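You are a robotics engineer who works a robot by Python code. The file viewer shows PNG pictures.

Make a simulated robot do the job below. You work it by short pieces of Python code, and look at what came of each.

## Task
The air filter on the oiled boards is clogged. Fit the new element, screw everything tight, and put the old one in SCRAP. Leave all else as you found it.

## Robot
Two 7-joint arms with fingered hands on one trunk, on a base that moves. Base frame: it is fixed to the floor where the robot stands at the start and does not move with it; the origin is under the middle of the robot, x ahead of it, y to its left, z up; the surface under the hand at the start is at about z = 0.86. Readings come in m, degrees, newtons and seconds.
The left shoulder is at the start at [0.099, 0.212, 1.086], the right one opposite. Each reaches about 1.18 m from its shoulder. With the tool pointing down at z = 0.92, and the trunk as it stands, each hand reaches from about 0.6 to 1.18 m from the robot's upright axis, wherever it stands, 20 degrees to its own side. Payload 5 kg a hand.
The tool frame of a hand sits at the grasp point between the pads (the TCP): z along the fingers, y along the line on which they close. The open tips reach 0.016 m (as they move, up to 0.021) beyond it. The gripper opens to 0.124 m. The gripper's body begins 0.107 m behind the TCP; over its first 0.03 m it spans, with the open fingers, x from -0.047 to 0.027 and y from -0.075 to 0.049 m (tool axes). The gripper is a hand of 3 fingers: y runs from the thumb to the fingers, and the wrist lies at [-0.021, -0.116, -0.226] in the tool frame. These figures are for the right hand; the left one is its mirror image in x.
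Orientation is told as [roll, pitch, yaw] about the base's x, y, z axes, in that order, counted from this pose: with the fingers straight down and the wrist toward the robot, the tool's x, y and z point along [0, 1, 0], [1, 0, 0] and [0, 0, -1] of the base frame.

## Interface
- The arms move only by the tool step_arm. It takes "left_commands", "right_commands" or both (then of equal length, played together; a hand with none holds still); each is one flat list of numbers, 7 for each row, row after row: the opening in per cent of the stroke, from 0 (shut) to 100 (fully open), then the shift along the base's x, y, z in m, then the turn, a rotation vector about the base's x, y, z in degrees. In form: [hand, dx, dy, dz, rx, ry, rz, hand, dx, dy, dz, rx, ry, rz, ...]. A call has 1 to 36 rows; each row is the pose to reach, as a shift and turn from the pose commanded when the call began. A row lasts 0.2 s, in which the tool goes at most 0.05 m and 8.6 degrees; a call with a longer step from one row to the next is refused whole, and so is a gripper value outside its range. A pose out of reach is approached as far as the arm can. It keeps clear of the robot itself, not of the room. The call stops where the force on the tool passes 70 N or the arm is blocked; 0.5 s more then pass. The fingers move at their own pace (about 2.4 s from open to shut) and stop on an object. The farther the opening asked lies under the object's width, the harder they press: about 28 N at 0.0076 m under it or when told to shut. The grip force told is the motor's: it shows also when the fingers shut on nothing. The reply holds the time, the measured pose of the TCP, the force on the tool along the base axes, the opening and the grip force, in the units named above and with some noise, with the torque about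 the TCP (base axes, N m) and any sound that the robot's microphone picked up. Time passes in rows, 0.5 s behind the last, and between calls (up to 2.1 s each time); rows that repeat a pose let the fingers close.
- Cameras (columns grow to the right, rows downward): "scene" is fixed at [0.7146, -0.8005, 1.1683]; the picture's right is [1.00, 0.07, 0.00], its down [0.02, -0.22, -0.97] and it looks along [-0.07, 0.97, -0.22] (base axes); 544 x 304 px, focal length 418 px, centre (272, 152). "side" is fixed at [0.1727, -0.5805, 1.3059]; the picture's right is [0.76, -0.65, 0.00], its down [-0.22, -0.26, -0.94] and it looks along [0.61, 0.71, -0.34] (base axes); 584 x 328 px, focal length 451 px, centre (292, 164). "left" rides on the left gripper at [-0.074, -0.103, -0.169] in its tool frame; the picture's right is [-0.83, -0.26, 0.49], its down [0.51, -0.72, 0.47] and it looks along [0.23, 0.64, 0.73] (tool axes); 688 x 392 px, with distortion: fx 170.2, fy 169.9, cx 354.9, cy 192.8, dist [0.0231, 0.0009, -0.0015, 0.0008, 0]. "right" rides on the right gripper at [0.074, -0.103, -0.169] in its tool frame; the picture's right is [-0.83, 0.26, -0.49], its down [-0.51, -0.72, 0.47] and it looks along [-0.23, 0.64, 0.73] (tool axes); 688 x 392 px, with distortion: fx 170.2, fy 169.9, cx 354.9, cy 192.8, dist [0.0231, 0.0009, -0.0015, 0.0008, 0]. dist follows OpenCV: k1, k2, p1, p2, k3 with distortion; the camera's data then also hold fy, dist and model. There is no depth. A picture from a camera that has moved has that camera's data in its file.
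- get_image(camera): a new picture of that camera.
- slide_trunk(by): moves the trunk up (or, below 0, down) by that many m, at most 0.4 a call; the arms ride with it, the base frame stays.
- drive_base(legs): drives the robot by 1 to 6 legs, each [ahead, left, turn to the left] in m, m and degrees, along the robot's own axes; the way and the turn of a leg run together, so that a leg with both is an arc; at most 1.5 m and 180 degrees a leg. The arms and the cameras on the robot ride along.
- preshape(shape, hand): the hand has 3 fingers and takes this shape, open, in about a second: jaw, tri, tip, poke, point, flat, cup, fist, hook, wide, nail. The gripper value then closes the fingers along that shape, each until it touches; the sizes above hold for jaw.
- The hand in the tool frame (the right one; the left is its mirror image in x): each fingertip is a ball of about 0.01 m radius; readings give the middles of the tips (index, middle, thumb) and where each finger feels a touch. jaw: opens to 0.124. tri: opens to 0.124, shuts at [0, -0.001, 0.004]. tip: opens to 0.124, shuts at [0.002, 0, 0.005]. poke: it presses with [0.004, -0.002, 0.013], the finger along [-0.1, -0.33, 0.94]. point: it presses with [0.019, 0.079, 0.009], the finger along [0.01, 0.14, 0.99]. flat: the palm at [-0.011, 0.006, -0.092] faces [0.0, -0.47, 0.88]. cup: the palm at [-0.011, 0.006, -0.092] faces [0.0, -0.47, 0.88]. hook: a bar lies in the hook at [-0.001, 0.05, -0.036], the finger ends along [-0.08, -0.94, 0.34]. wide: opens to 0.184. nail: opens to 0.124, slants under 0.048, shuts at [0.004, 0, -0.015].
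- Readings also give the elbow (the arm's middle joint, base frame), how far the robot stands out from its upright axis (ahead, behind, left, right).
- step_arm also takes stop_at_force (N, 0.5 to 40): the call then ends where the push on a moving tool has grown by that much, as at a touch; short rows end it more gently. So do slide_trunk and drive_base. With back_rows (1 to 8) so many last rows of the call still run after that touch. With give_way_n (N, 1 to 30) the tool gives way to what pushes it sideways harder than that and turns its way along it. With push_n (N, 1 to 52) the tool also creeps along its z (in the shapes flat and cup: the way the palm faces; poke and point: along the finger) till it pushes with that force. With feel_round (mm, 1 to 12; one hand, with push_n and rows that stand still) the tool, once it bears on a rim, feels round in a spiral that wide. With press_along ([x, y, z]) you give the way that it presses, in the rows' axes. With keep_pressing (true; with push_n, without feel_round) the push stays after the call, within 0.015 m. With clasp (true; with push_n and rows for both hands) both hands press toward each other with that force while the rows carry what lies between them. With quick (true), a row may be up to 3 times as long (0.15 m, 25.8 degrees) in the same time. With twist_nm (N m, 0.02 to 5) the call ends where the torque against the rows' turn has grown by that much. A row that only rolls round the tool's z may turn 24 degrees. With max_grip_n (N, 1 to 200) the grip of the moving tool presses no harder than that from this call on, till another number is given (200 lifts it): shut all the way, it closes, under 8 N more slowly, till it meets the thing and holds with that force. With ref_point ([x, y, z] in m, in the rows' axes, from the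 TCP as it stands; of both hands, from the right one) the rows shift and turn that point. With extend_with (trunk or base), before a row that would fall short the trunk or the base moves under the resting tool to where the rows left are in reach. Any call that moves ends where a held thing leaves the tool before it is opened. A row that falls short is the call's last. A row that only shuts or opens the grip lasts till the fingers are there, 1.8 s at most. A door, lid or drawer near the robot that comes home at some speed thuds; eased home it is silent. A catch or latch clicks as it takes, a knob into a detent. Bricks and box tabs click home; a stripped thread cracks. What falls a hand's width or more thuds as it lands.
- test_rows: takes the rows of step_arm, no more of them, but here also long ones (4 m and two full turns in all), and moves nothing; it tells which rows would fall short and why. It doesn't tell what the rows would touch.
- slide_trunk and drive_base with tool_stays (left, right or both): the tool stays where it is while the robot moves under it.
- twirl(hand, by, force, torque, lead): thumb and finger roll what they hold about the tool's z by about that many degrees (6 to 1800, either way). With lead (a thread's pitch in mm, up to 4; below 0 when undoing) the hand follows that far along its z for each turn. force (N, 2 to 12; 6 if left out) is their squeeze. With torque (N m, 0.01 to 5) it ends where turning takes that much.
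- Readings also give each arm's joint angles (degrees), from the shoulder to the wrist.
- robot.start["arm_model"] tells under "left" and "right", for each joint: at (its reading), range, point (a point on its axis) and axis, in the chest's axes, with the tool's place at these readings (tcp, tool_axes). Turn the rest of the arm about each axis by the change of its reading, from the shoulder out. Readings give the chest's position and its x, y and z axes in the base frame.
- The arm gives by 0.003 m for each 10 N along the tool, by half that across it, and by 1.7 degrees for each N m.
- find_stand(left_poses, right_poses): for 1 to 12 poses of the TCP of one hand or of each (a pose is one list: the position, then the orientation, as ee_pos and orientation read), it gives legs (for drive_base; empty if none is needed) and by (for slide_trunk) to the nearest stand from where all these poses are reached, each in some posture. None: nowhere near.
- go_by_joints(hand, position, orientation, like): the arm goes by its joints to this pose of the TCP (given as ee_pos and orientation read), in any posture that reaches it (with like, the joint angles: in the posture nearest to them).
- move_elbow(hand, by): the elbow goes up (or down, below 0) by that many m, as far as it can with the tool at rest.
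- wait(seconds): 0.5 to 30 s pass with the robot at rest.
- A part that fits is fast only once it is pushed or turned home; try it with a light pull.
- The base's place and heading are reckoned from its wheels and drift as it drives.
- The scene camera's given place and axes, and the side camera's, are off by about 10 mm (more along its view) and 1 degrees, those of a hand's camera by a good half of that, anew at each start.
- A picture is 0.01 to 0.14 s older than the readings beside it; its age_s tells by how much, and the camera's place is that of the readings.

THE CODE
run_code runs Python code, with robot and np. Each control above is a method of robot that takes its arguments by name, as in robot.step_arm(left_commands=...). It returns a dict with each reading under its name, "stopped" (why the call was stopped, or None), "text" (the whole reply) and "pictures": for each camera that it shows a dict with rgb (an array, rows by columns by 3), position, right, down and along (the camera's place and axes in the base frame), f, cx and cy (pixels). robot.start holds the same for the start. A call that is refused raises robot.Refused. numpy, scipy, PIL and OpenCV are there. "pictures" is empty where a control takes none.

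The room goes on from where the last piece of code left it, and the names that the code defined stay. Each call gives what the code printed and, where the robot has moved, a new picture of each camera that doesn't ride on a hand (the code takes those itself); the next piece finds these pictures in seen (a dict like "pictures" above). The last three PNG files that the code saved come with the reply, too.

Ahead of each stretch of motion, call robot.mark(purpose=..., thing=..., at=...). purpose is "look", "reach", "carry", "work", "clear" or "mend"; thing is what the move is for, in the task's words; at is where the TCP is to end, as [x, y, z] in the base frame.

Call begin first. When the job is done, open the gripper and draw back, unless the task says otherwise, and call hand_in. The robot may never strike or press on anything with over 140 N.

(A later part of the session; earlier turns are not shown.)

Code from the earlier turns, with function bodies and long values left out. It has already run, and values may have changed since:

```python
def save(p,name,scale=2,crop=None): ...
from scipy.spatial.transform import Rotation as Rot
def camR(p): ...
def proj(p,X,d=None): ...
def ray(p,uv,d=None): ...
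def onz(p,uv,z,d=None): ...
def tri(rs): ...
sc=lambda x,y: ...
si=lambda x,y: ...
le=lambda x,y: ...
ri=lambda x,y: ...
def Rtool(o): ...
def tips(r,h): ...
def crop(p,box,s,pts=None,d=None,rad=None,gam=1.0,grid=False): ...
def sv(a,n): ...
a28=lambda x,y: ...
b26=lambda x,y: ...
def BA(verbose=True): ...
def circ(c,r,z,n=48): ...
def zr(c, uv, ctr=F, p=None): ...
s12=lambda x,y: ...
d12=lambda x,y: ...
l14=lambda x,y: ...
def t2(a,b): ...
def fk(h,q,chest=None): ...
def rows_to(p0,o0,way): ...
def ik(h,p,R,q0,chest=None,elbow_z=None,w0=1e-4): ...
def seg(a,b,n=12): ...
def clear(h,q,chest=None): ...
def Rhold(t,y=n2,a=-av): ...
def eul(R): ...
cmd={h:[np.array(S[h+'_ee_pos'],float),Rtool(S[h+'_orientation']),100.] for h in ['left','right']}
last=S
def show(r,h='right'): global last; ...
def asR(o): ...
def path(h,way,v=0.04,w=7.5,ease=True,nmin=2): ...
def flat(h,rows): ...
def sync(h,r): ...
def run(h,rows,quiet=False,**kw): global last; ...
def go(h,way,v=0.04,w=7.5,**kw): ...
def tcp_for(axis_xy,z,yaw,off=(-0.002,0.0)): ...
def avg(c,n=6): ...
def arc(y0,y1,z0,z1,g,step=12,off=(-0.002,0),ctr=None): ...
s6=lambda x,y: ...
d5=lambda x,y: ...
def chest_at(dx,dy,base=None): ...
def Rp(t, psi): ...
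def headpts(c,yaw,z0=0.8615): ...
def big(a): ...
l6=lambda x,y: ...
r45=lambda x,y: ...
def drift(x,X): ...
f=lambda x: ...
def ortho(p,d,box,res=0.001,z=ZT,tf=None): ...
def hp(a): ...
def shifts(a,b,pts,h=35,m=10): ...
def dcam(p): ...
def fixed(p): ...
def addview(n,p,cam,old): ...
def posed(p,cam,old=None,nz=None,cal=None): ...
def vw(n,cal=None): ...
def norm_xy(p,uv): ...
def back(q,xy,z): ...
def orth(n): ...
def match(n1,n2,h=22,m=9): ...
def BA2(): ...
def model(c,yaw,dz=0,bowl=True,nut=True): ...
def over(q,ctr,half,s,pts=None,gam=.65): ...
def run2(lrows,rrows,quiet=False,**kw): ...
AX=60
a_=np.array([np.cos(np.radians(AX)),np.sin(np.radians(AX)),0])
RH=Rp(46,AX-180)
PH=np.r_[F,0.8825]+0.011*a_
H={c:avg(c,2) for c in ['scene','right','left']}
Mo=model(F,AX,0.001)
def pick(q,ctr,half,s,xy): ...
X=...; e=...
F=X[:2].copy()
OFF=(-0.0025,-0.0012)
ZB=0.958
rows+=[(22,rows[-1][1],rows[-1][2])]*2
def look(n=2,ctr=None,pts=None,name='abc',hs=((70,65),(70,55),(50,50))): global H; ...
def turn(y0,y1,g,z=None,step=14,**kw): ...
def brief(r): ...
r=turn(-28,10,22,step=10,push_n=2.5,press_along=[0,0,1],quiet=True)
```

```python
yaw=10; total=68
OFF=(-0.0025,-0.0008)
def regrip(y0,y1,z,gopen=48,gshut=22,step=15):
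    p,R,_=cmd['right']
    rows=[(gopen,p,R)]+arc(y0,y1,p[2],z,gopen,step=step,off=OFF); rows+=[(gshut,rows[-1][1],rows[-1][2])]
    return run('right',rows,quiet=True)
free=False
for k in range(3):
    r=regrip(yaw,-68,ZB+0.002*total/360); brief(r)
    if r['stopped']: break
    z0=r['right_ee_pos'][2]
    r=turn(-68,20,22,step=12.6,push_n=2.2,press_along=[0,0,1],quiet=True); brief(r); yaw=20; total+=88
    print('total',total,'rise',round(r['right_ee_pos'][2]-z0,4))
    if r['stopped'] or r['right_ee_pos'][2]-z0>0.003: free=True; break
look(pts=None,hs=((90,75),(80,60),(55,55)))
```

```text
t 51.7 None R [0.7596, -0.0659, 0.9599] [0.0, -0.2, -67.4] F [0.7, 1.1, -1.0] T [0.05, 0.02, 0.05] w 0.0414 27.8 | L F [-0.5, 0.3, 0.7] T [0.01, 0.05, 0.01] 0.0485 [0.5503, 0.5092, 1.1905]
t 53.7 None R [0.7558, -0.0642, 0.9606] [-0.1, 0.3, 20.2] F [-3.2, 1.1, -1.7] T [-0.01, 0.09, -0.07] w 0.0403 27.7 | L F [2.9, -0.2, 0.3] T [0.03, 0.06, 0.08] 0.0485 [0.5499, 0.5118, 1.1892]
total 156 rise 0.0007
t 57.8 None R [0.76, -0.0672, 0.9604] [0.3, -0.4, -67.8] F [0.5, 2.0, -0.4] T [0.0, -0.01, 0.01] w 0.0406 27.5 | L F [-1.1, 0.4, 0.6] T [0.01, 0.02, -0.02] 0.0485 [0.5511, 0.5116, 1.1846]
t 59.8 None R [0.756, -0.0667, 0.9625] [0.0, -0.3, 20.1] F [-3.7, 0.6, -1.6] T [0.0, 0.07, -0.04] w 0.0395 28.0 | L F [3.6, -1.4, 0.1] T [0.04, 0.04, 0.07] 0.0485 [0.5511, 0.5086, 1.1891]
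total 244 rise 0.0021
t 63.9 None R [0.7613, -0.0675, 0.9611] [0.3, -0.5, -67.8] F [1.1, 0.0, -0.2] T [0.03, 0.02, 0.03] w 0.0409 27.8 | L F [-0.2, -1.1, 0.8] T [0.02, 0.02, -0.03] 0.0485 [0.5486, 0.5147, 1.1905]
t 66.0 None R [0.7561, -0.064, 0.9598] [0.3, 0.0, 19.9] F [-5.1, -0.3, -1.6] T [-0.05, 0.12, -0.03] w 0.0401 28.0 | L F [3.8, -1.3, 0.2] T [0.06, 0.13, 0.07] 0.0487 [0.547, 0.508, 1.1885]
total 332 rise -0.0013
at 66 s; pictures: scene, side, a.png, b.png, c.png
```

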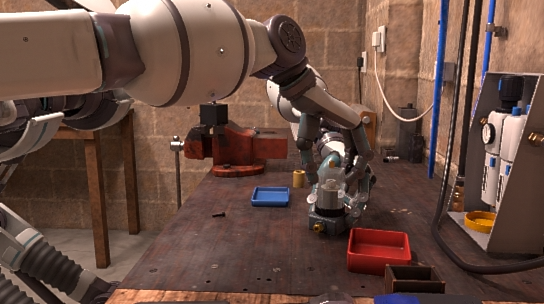

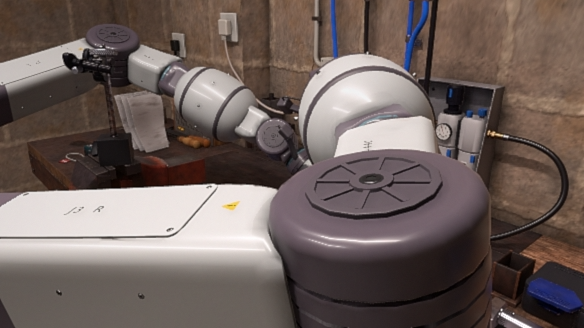

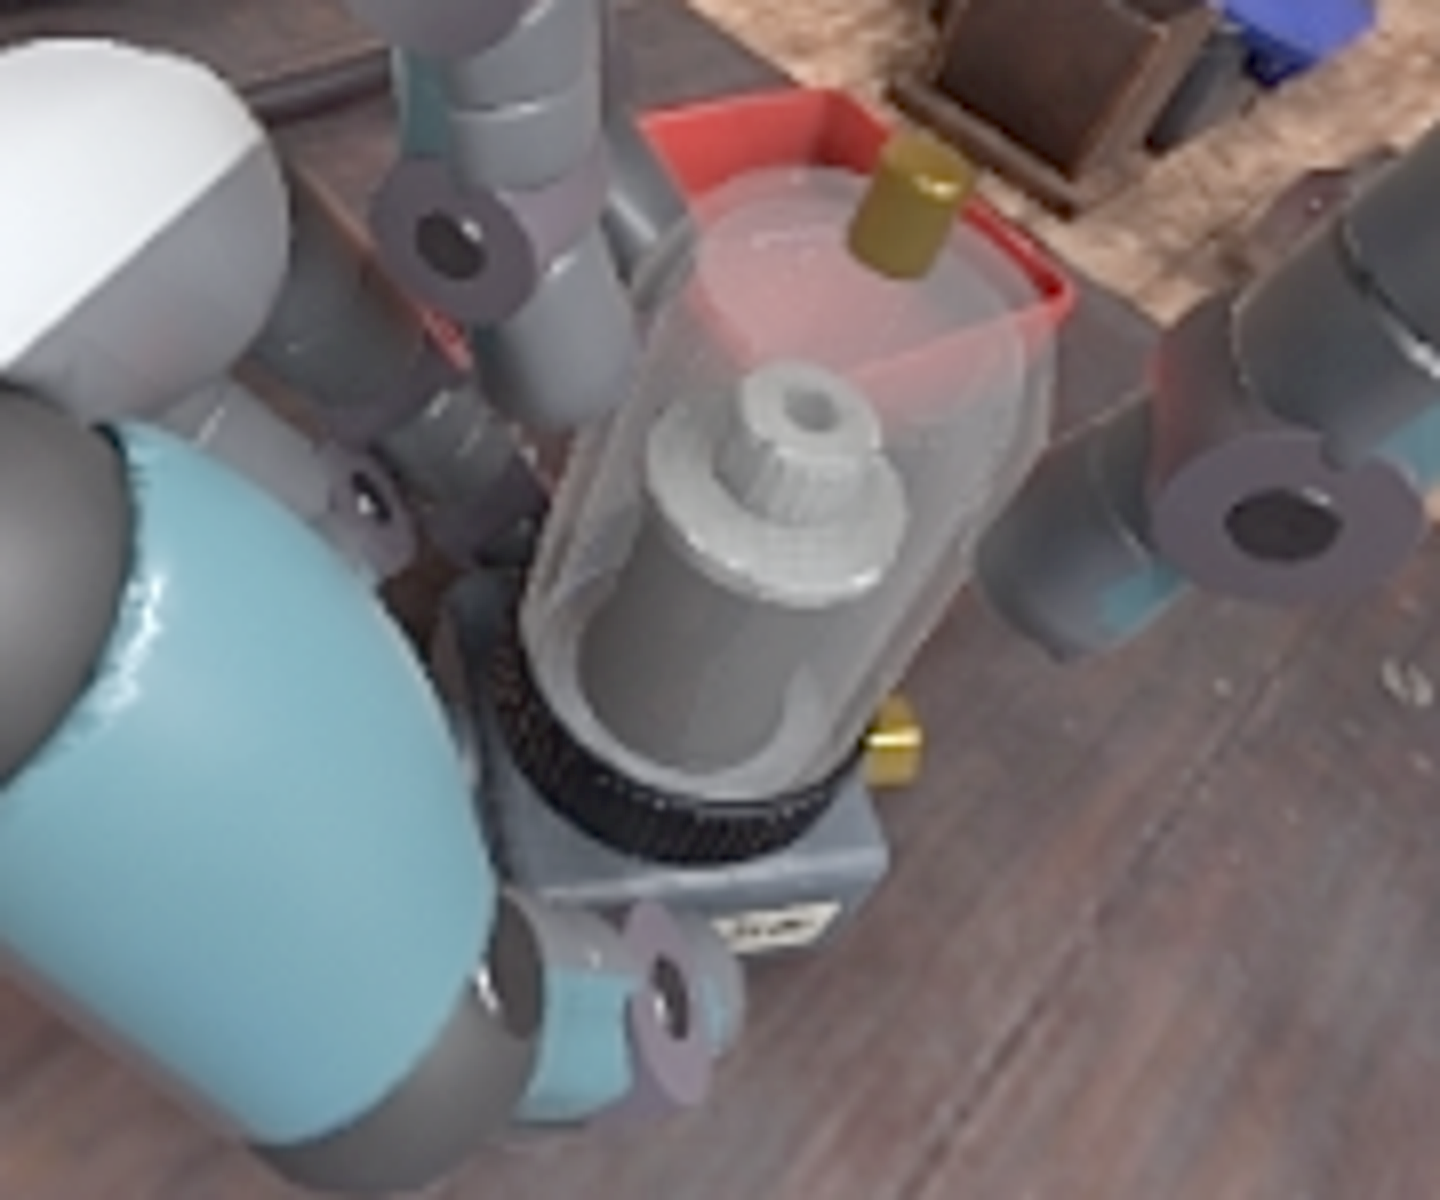

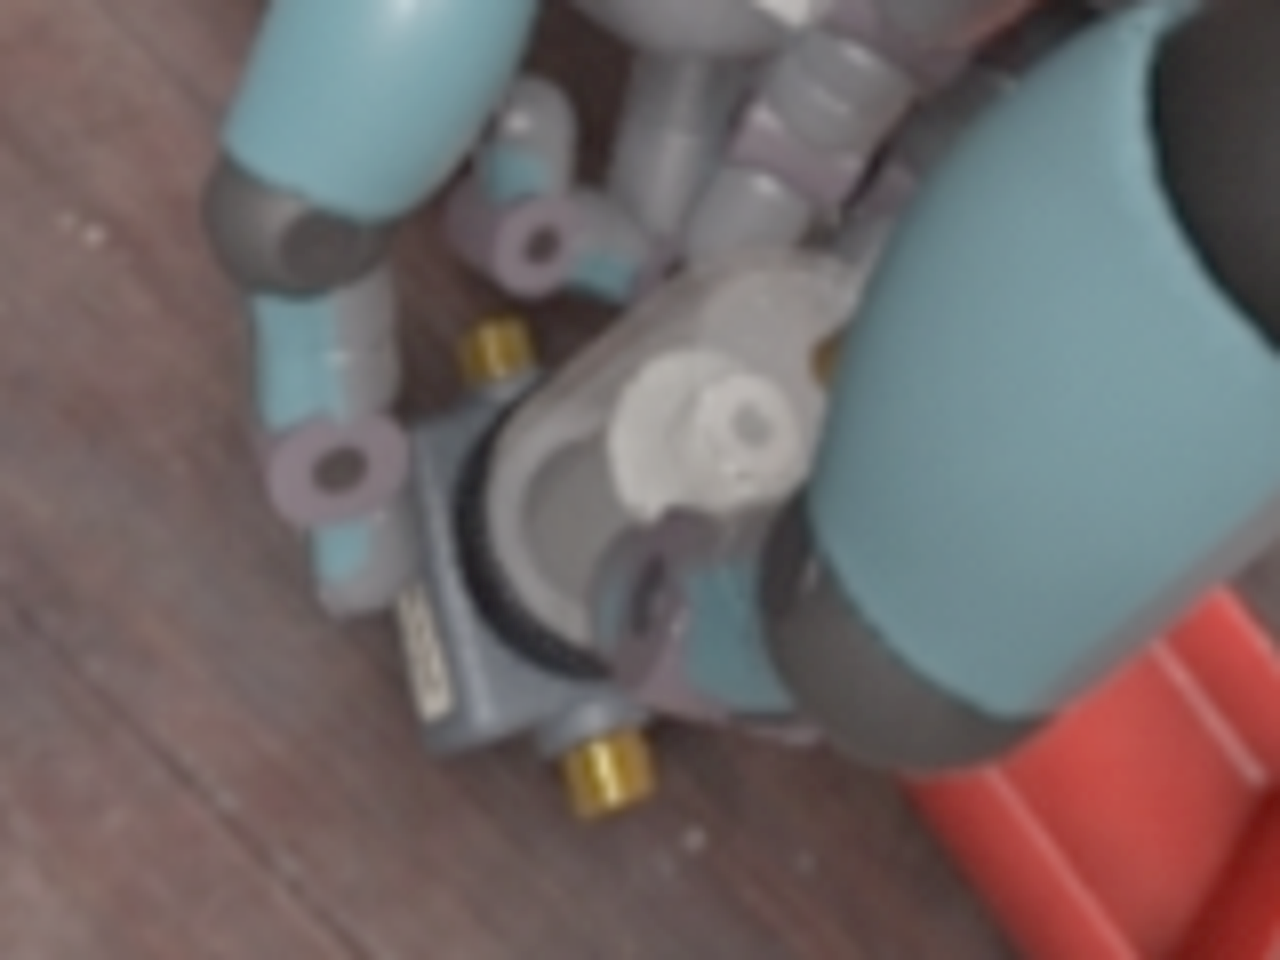

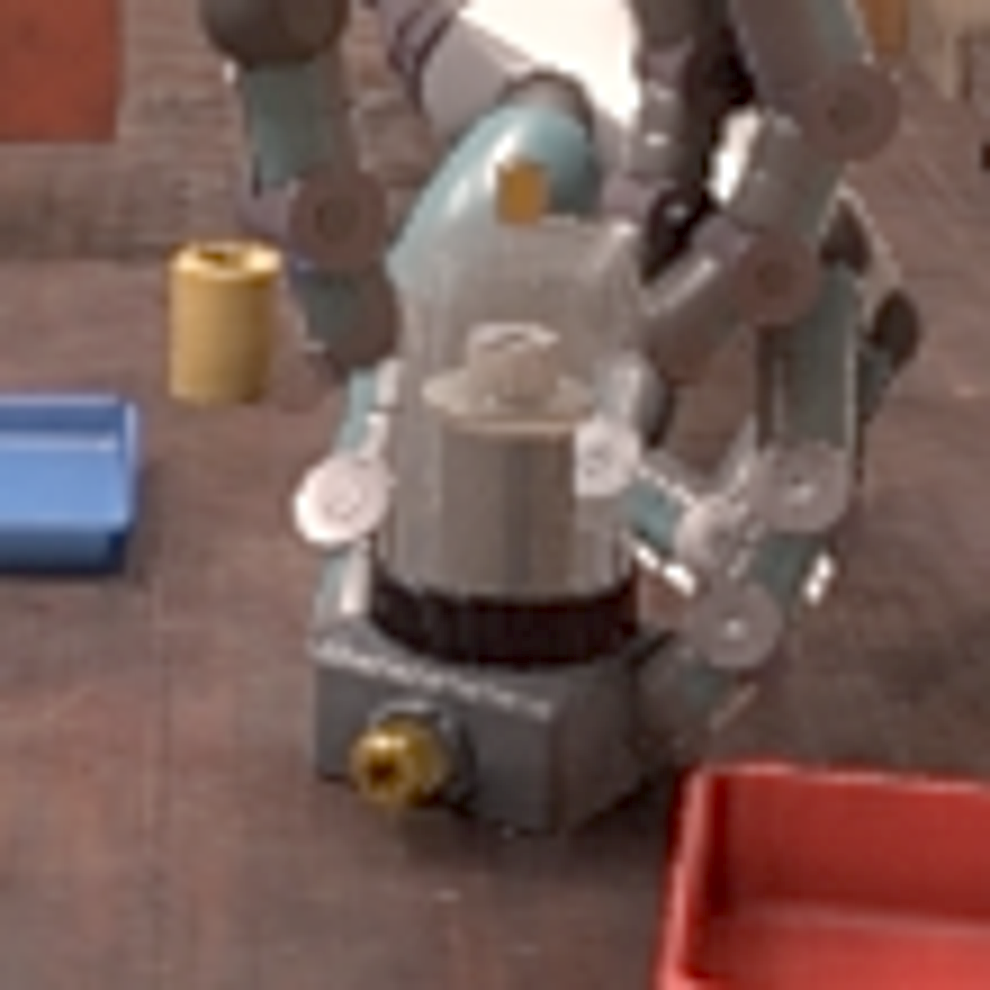

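```python
def about(ctr,dyaw,dz,g,step=12.6):
    p,R,_=cmd['right']; n=max(1,int(np.ceil(abs(dyaw)/step))); c=np.r_[ctr,p[2]]; out=[]
    for i in range(1,n+1):
        Q=Rot.from_euler('z',dyaw*i/n,degrees=True).as_matrix(); out.append((g,c+Q@(p-c)+[0,0,dz*i/n],Q@R))
    return out
def pushrun(rows,**kw):
    r=run('right',rows,quiet=True,**kw)
    if not r['stopped']:
        cmd['right'][0][:2]=rows[-1][1][:2]; cmd['right'][1]=asR(rows[-1][2])
    return r
cmd['right'][0][:2]=np.array([0.7566,-0.0645])
def undo(n):
    global yaw,total,free
    for k in range(n):
        r=regrip(yaw,-68,ZB+0.002*total/360); brief(r)
        if r['stopped']: break
        z0=r['right_ee_pos'][2]; cmd['right'][0]=np.array(r['right_ee_pos'])
        r=pushrun(about(F,88,0,22),push_n=2.2,press_along=[0,0,1]); brief(r); yaw=20; total+=88
        print('total',total,'rise',round(r['right_ee_pos'][2]-z0,4))
        if r['stopped'] or r['right_ee_pos'][2]-z0>0.003: free=True; break
undo(4)
look(pts=None,hs=((90,75),(80,60),(55,55)))
```

```text
t 71.0 None R [0.7588, -0.0682, 0.9618] [-0.2, -0.1, -67.9] F [-0.2, 0.4, 0.6] T [0.05, 0.02, 0.03] w 0.0408 28.0 | L F [-0.2, -1.0, 1.7] T [0.01, 0.02, 0.0] 0.0483 [0.5489, 0.5146, 1.1865]
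t 73.0 None R [0.7554, -0.0668, 0.9635] [-0.2, 0.4, 20.2] F [-3.5, -0.5, -1.1] T [-0.04, 0.17, 0.0] w 0.0403 28.4 | L F [3.2, -0.7, 1.3] T [0.07, 0.02, 0.06] 0.0485 [0.5493, 0.5096, 1.1861]
total 420 rise 0.0017
t 77.1 None R [0.7601, -0.0674, 0.962] [0.0, -0.5, -67.9] F [0.3, 0.8, -0.2] T [0.06, 0.0, -0.01] w 0.0407 27.8 | L F [-0.6, 0.4, 0.5] T [0.01, -0.02, -0.04] 0.0485 [0.549, 0.5107, 1.1857]
t 79.1 None R [0.7548, -0.065, 0.9623] [0.0, -0.2, 20.4] F [-0.7, -1.7, -1.9] T [-0.08, 0.11, -0.07] w 0.0401 28.0 | L F [1.2, 0.6, 0.0] T [-0.02, -0.07, 0.04] 0.0482 [0.5499, 0.5125, 1.1866]
total 508 rise 0.0003
t 83.2 None R [0.76, -0.0673, 0.964] [-0.3, -0.1, -67.8] F [0.8, 0.6, 0.6] T [0.07, 0.01, 0.03] w 0.0419 27.8 | L F [0.1, 0.1, -0.1] T [0.02, 0.04, 0.03] 0.0477 [0.5499, 0.5125, 1.1866]
t 85.1 None R [0.755, -0.0655, 0.9637] [0.0, -0.1, 20.3] F [-2.1, -1.6, -1.9] T [-0.04, 0.11, -0.01] w 0.0412 27.7 | L F [-0.2, 0.9, 0.3] T [0.0, -0.02, 0.06] 0.0477 [0.5499, 0.5125, 1.1866]
total 596 rise -0.0003
t 89.3 None R [0.7573, -0.0676, 0.9634] [-0.1, -0.2, -67.9] F [-0.3, 1.4, 0.4] T [-0.05, -0.04, 0.03] w 0.0408 28.5 | L F [0.1, 0.7, 0.8] T [0.03, 0.02, -0.05] 0.0477 [0.5472, 0.5094, 1.1889]
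t 91.4 None R [0.755, -0.0679, 0.9648] [-0.2, -0.3, 20.1] F [-1.4, 0.0, -2.6] T [-0.05, 0.07, -0.03] w 0.0395 27.9 | L F [0.9, 0.0, -0.1] T [-0.02, -0.07, 0.06] 0.0482 [0.5479, 0.5124, 1.1904]
total 684 rise 0.0014
at 91 s; pictures: scene, side, a.png, b.png, c.png
```

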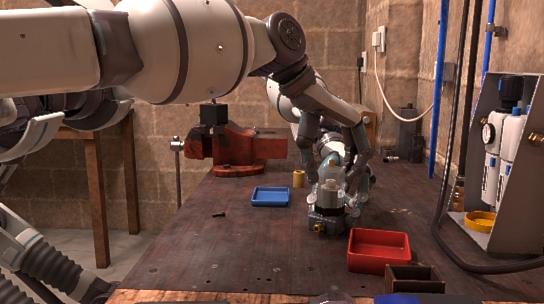

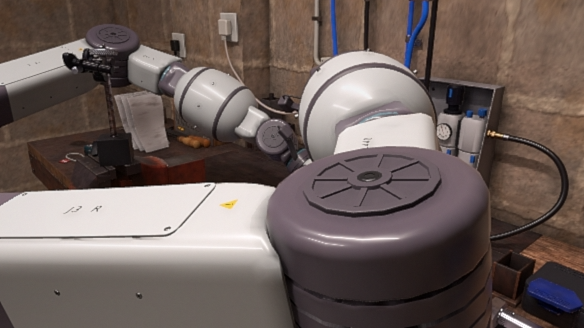

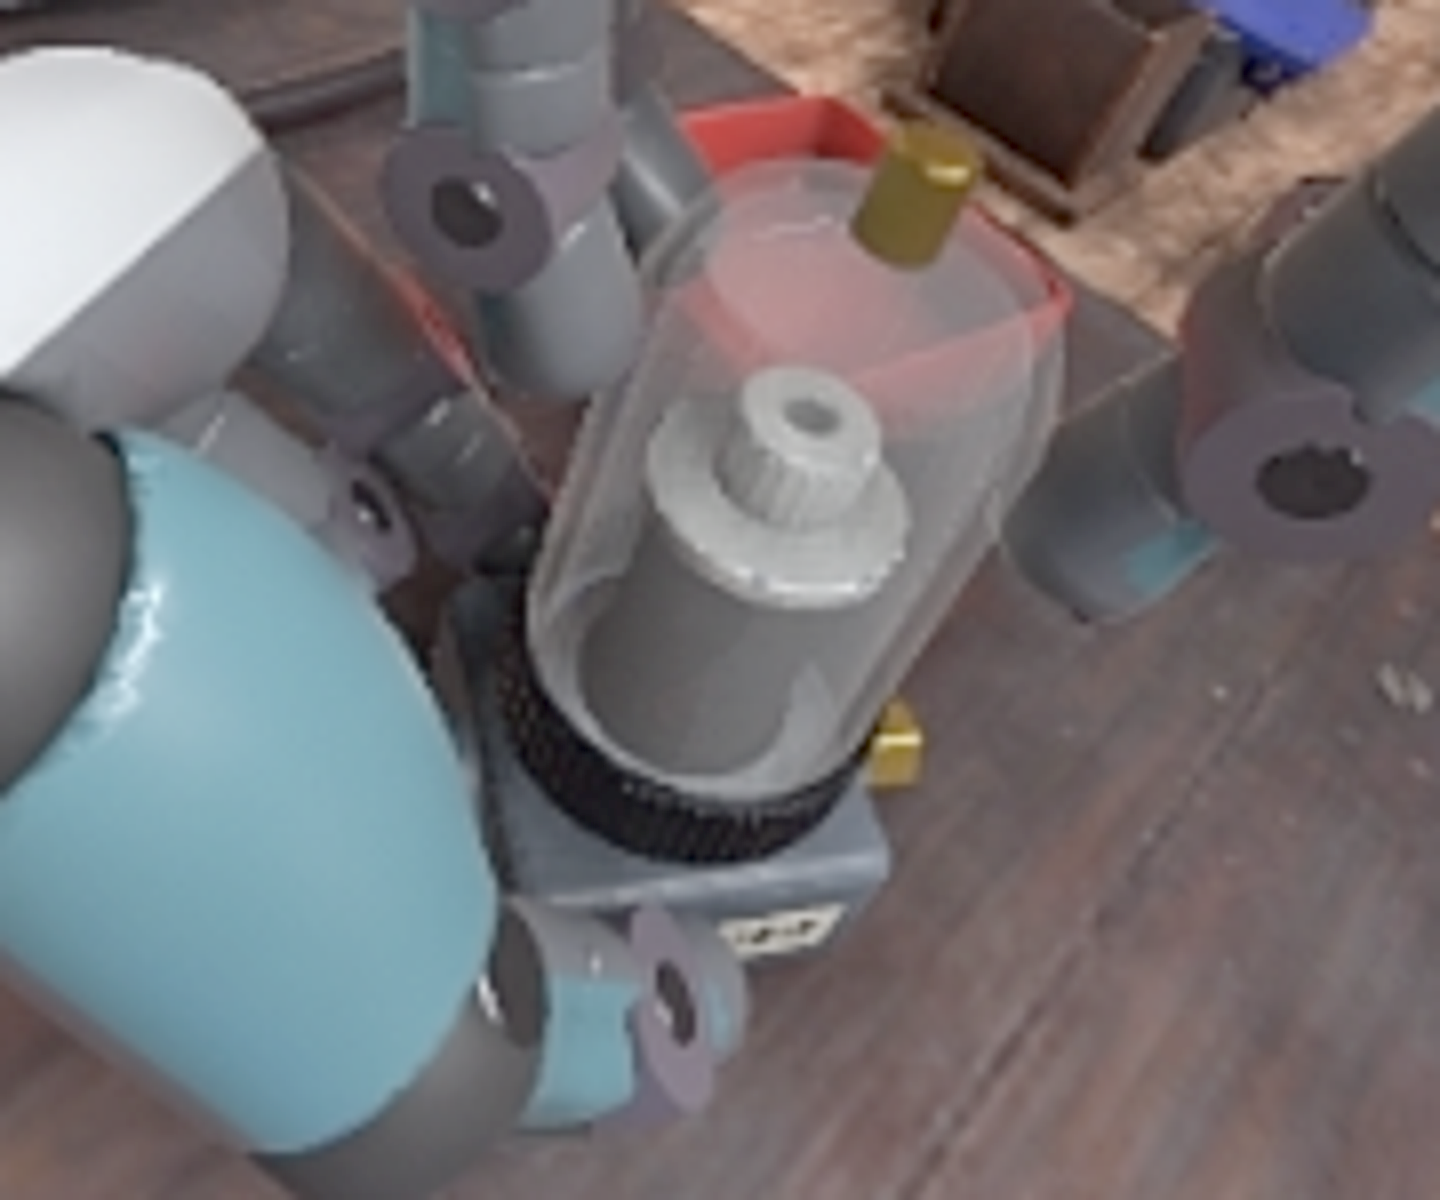

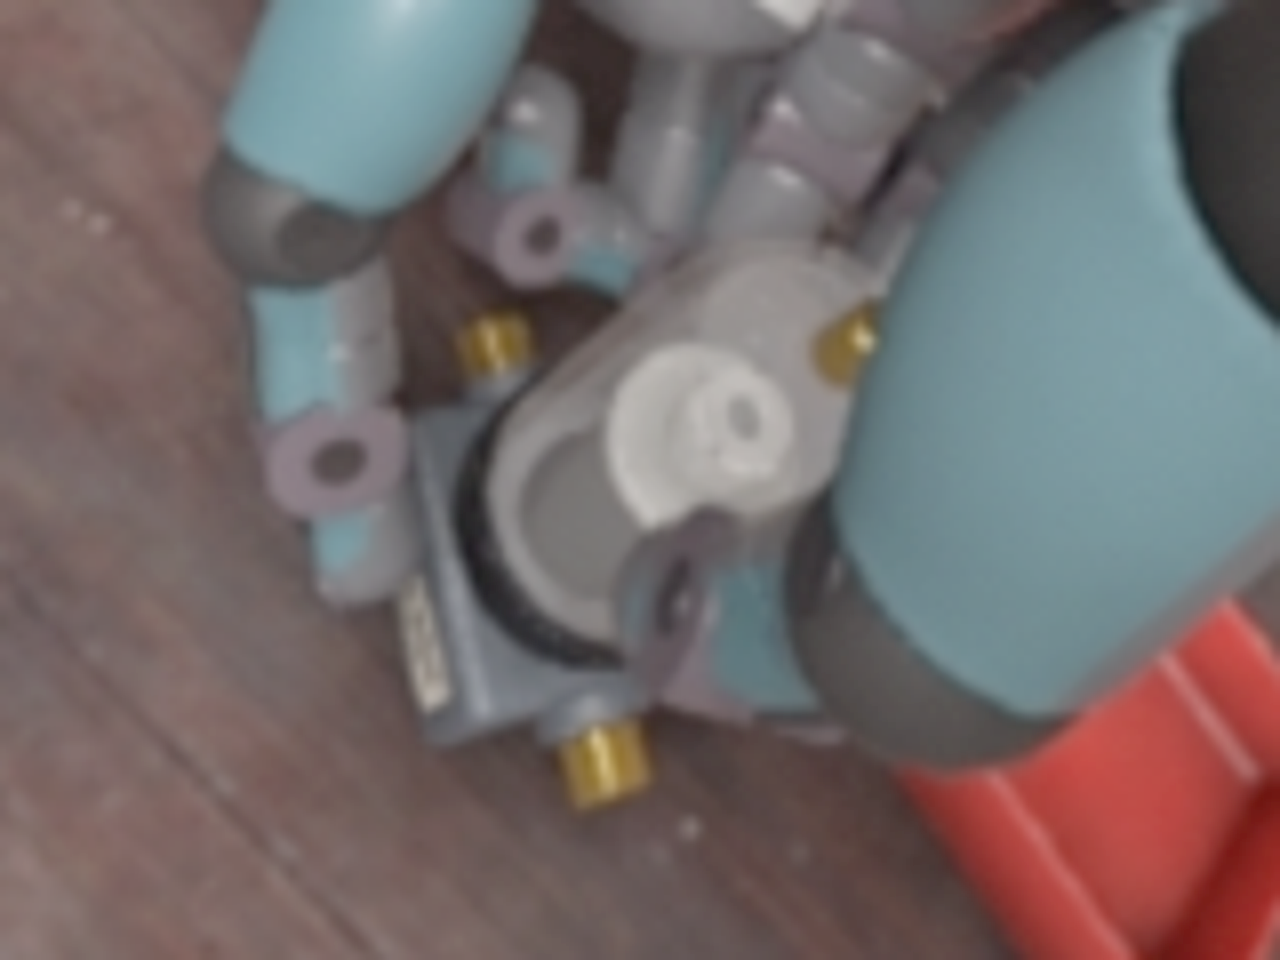

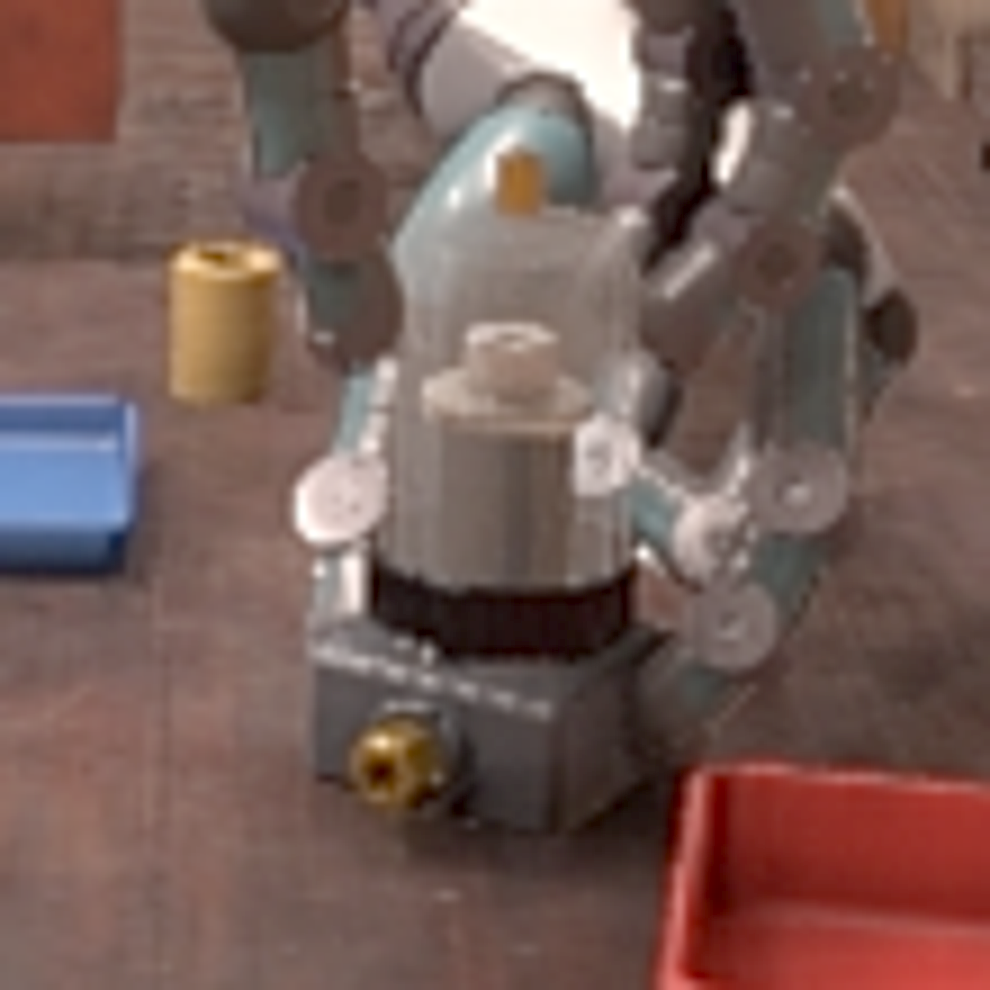

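```python
undo(4)
look(pts=None,hs=((90,75),(80,60),(55,55)))
```

```text
Traceback (most recent call last):
  File "code33", line 2, in <module>
    undo(4)
    ~~~~^^^
  File "code32", line 16, in undo
    r=regrip(yaw,-68,ZB+0.002*total/360); brief(r)
  File "code31", line 7, in regrip
    return run('right',rows,quiet=True)
  File "code11", line 37, in run
    r=robot.step_arm(**{h+'_commands':flat(h,rows)},**kw)
Refused: row 2 steps farther than a row can; nothing moved
at 91 s; pictures: scene, side
```

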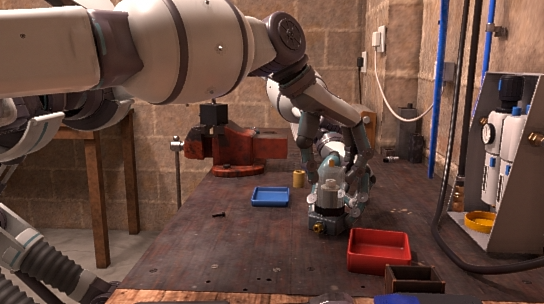

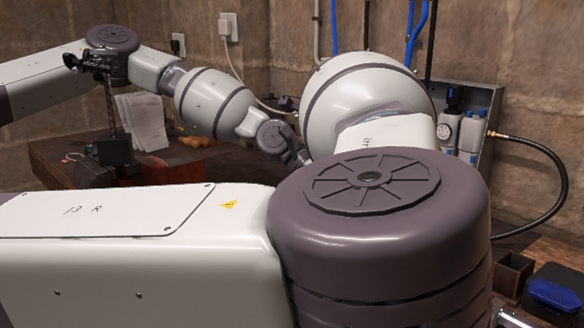

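```python
def regrip(y0,y1,z,gopen=48,gshut=22,step=15):
    p,R,_=cmd['right']
    a=arc(y0,y1,p[2],z,gopen,step=step,off=OFF); e=p-tcp_for(F,p[2],y0,OFF); n=len(a)
    rows=[(gopen,p,R)]+[(g,q+e*(1-(i+1)/n),Q) for i,(g,q,Q) in enumerate(a)]; rows+=[(gshut,rows[-1][1],rows[-1][2])]
    return run('right',rows,quiet=True)
undo(4)
look(pts=None,hs=((90,75),(80,60),(55,55)))
```

```text
t 95.6 None R [0.7592, -0.0692, 0.9618] [-0.1, -0.4, -67.9] F [-0.4, 1.0, -0.2] T [-0.01, 0.03, -0.01] w 0.0379 27.9 | L F [0.0, 1.6, 0.0] T [0.02, 0.0, -0.03] 0.0482 [0.5491, 0.5106, 1.1876]
t 97.6 None R [0.7583, -0.0652, 0.9639] [-0.1, 0.2, 20.4] F [-2.5, 0.0, -2.4] T [-0.03, 0.14, -0.06] w 0.0373 27.8 | L F [2.5, 0.0, 0.5] T [0.01, -0.01, 0.03] 0.0482 [0.547, 0.5122, 1.1896]
total 772 rise 0.0021
t 101.8 None R [0.7594, -0.0671, 0.9636] [-0.2, -0.2, -68.0] F [0.1, -0.6, 0.6] T [0.07, -0.03, -0.03] w 0.0398 27.9 | L F [0.6, 1.6, 0.0] T [-0.03, 0.0, -0.02] 0.0482 [0.547, 0.5122, 1.1896]
t 103.7 None R [0.7544, -0.0656, 0.9635] [-0.5, -0.3, 20.2] F [-1.1, -1.1, -2.4] T [-0.04, 0.14, -0.07] w 0.0391 28.1 | L F [0.4, 0.8, -0.2] T [-0.03, -0.05, 0.07] 0.0476 [0.547, 0.5122, 1.1896]
total 860 rise -0.0001
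t 107.9 None R [0.7582, -0.068, 0.9647] [-0.1, -0.3, -67.8] F [1.1, 0.3, 0.1] T [-0.05, 0.0, 0.01] w 0.0394 27.7 | L F [0.5, 1.5, 1.1] T [-0.03, -0.1, 0.01] 0.0473 [0.5496, 0.5108, 1.1878]
t 109.8 None R [0.7563, -0.0662, 0.967] [-0.2, -0.4, 20.2] F [-2.6, -0.9, -1.4] T [-0.09, 0.16, -0.05] w 0.0383 27.8 | L F [2.5, 0.8, -1.0] T [-0.06, -0.01, 0.08] 0.0477 [0.5495, 0.5123, 1.1873]
total 948 rise 0.0023
t 113.7 None R [0.7597, -0.0669, 0.963] [-0.2, -0.2, -68.0] F [0.4, 0.3, 1.1] T [-0.03, -0.02, -0.03] w 0.0402 27.6 | L F [0.1, 1.0, 1.3] T [-0.03, -0.01, 0.04] 0.0474 [0.5504, 0.5105, 1.1865]
t 115.7 None R [0.7556, -0.0655, 0.9639] [-0.2, -0.3, 20.2] F [-1.0, 0.8, -1.1] T [-0.02, -0.03, -0.05] w 0.0384 25.4 | L F [1.0, -0.1, 0.6] T [-0.04, -0.02, 0.01] 0.0477 [0.5466, 0.5116, 1.1867]
total 1036 rise 0.0009
at 116 s; pictures: scene, side, a.png, b.png, c.png
```

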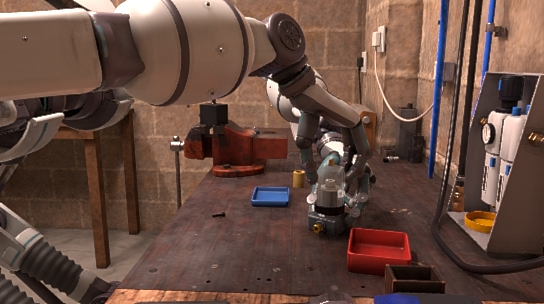

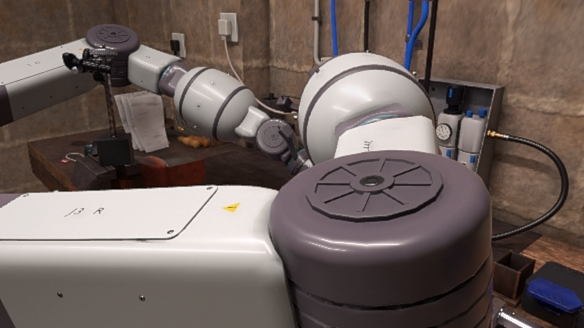

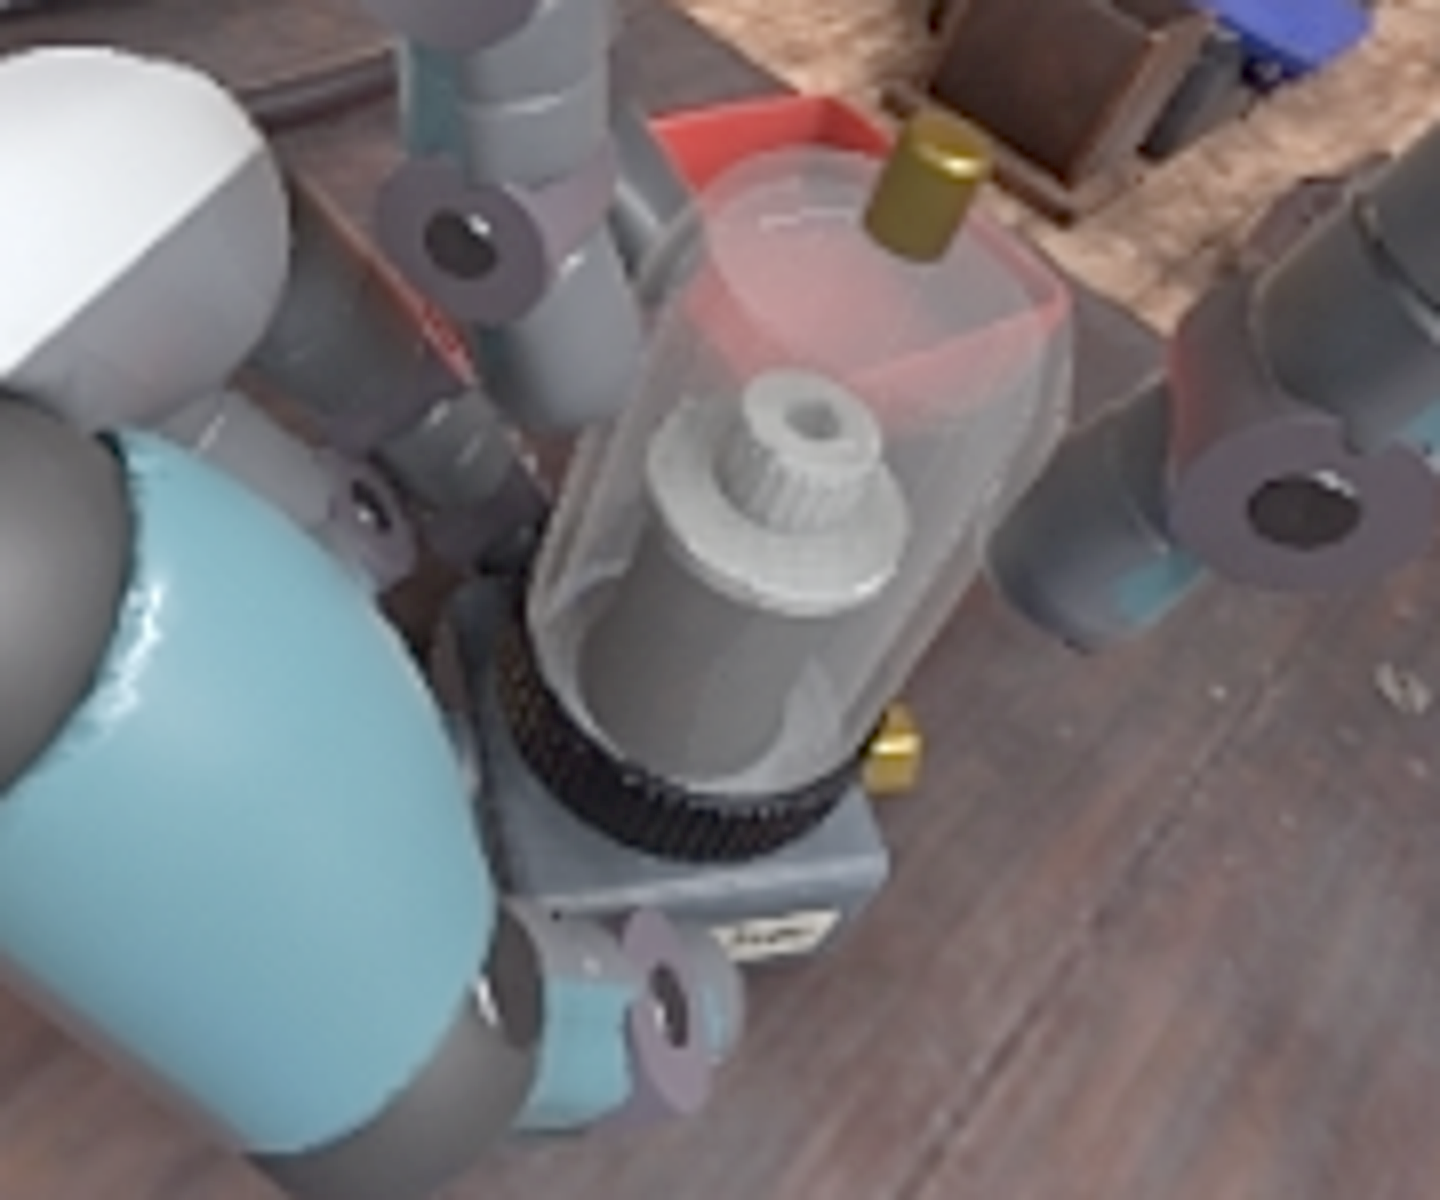

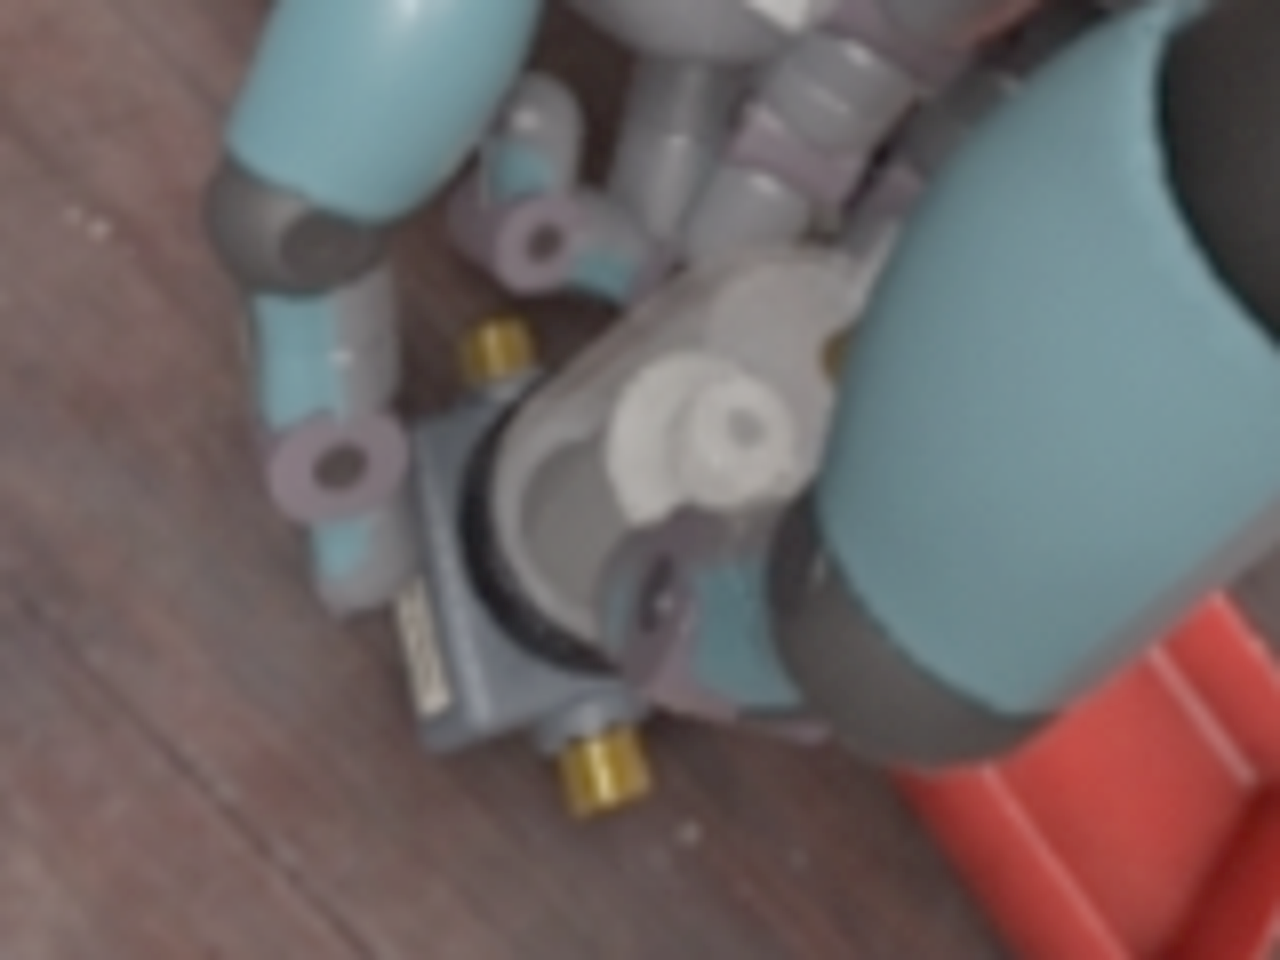

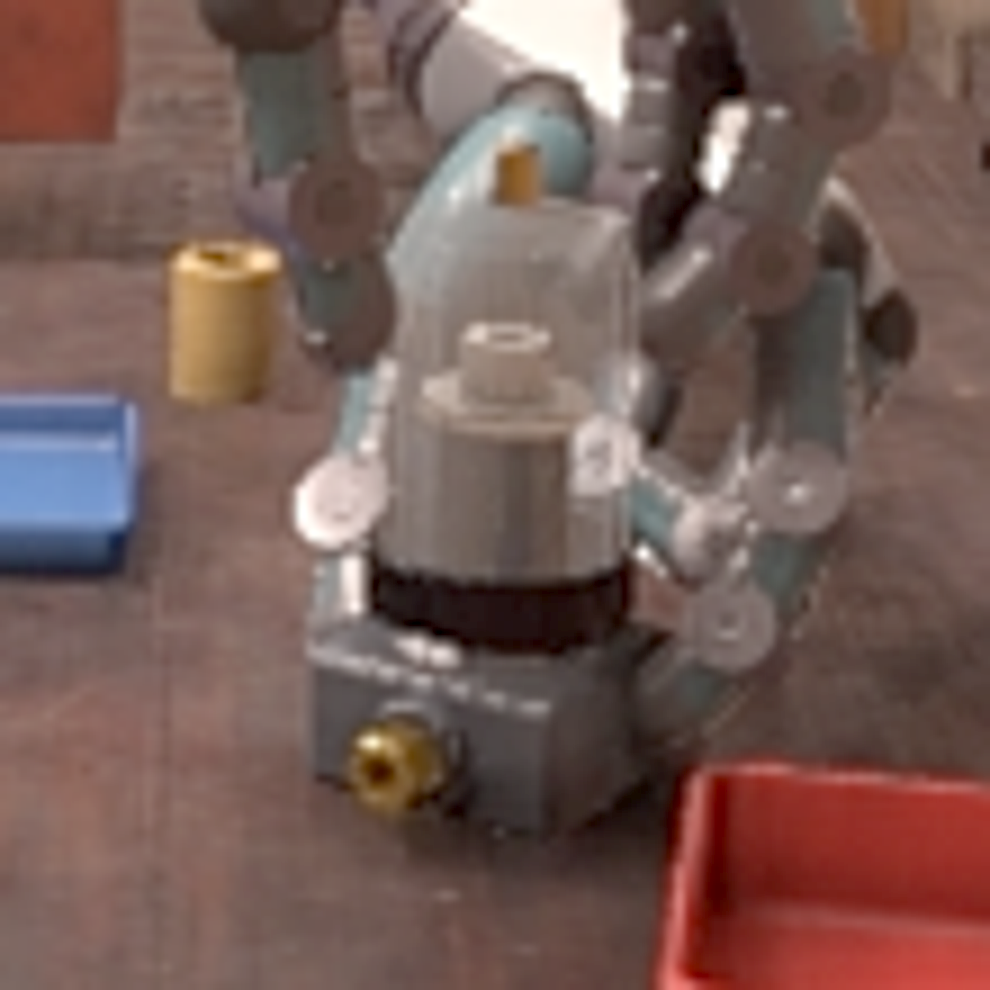

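```python
p,R,_=cmd['right']; p=np.array(last['right_ee_pos']); cmd['right'][0]=p.copy(); PB_free=p.copy()
r=run('right',[(22,p+[0,0,0.002*i],R) for i in range(1,6)],stop_at_force=3.5,quiet=True); brief(r); print(r['right_touch'])
look(pts=None,hs=((90,75),(80,60),(55,55)))
```

```text
t 116.7 stopped in row 3 (right hand): the force on the tool changed by as much as was asked; the commanded pose now lies on the row's line, as far along as the tool got R [0.7559, -0.0652, 0.9641] [0.0, -0.2, 20.1] F [-1.2, 0.9, 0.1] T [0.0, 0.02, 0.0] w 0.0384 28.5 | L F [1.1, -1.6, 0.9] T [-0.01, 0.03, 0.04] 0.0477 [0.5457, 0.5108, 1.1873]
    {'stopped in row 3 (right hand)': "the force on the tool changed by as much as was asked; the commanded pose now lies on the row's line, as far along as the tool got"}
[[0.0062, 0.0232, 0.0047], [-0.0133, 0.0242, 0.0042], [-0.0013, -0.0244, 0.0035]]
at 117 s; pictures: scene, side, a.png, b.png, c.png
```

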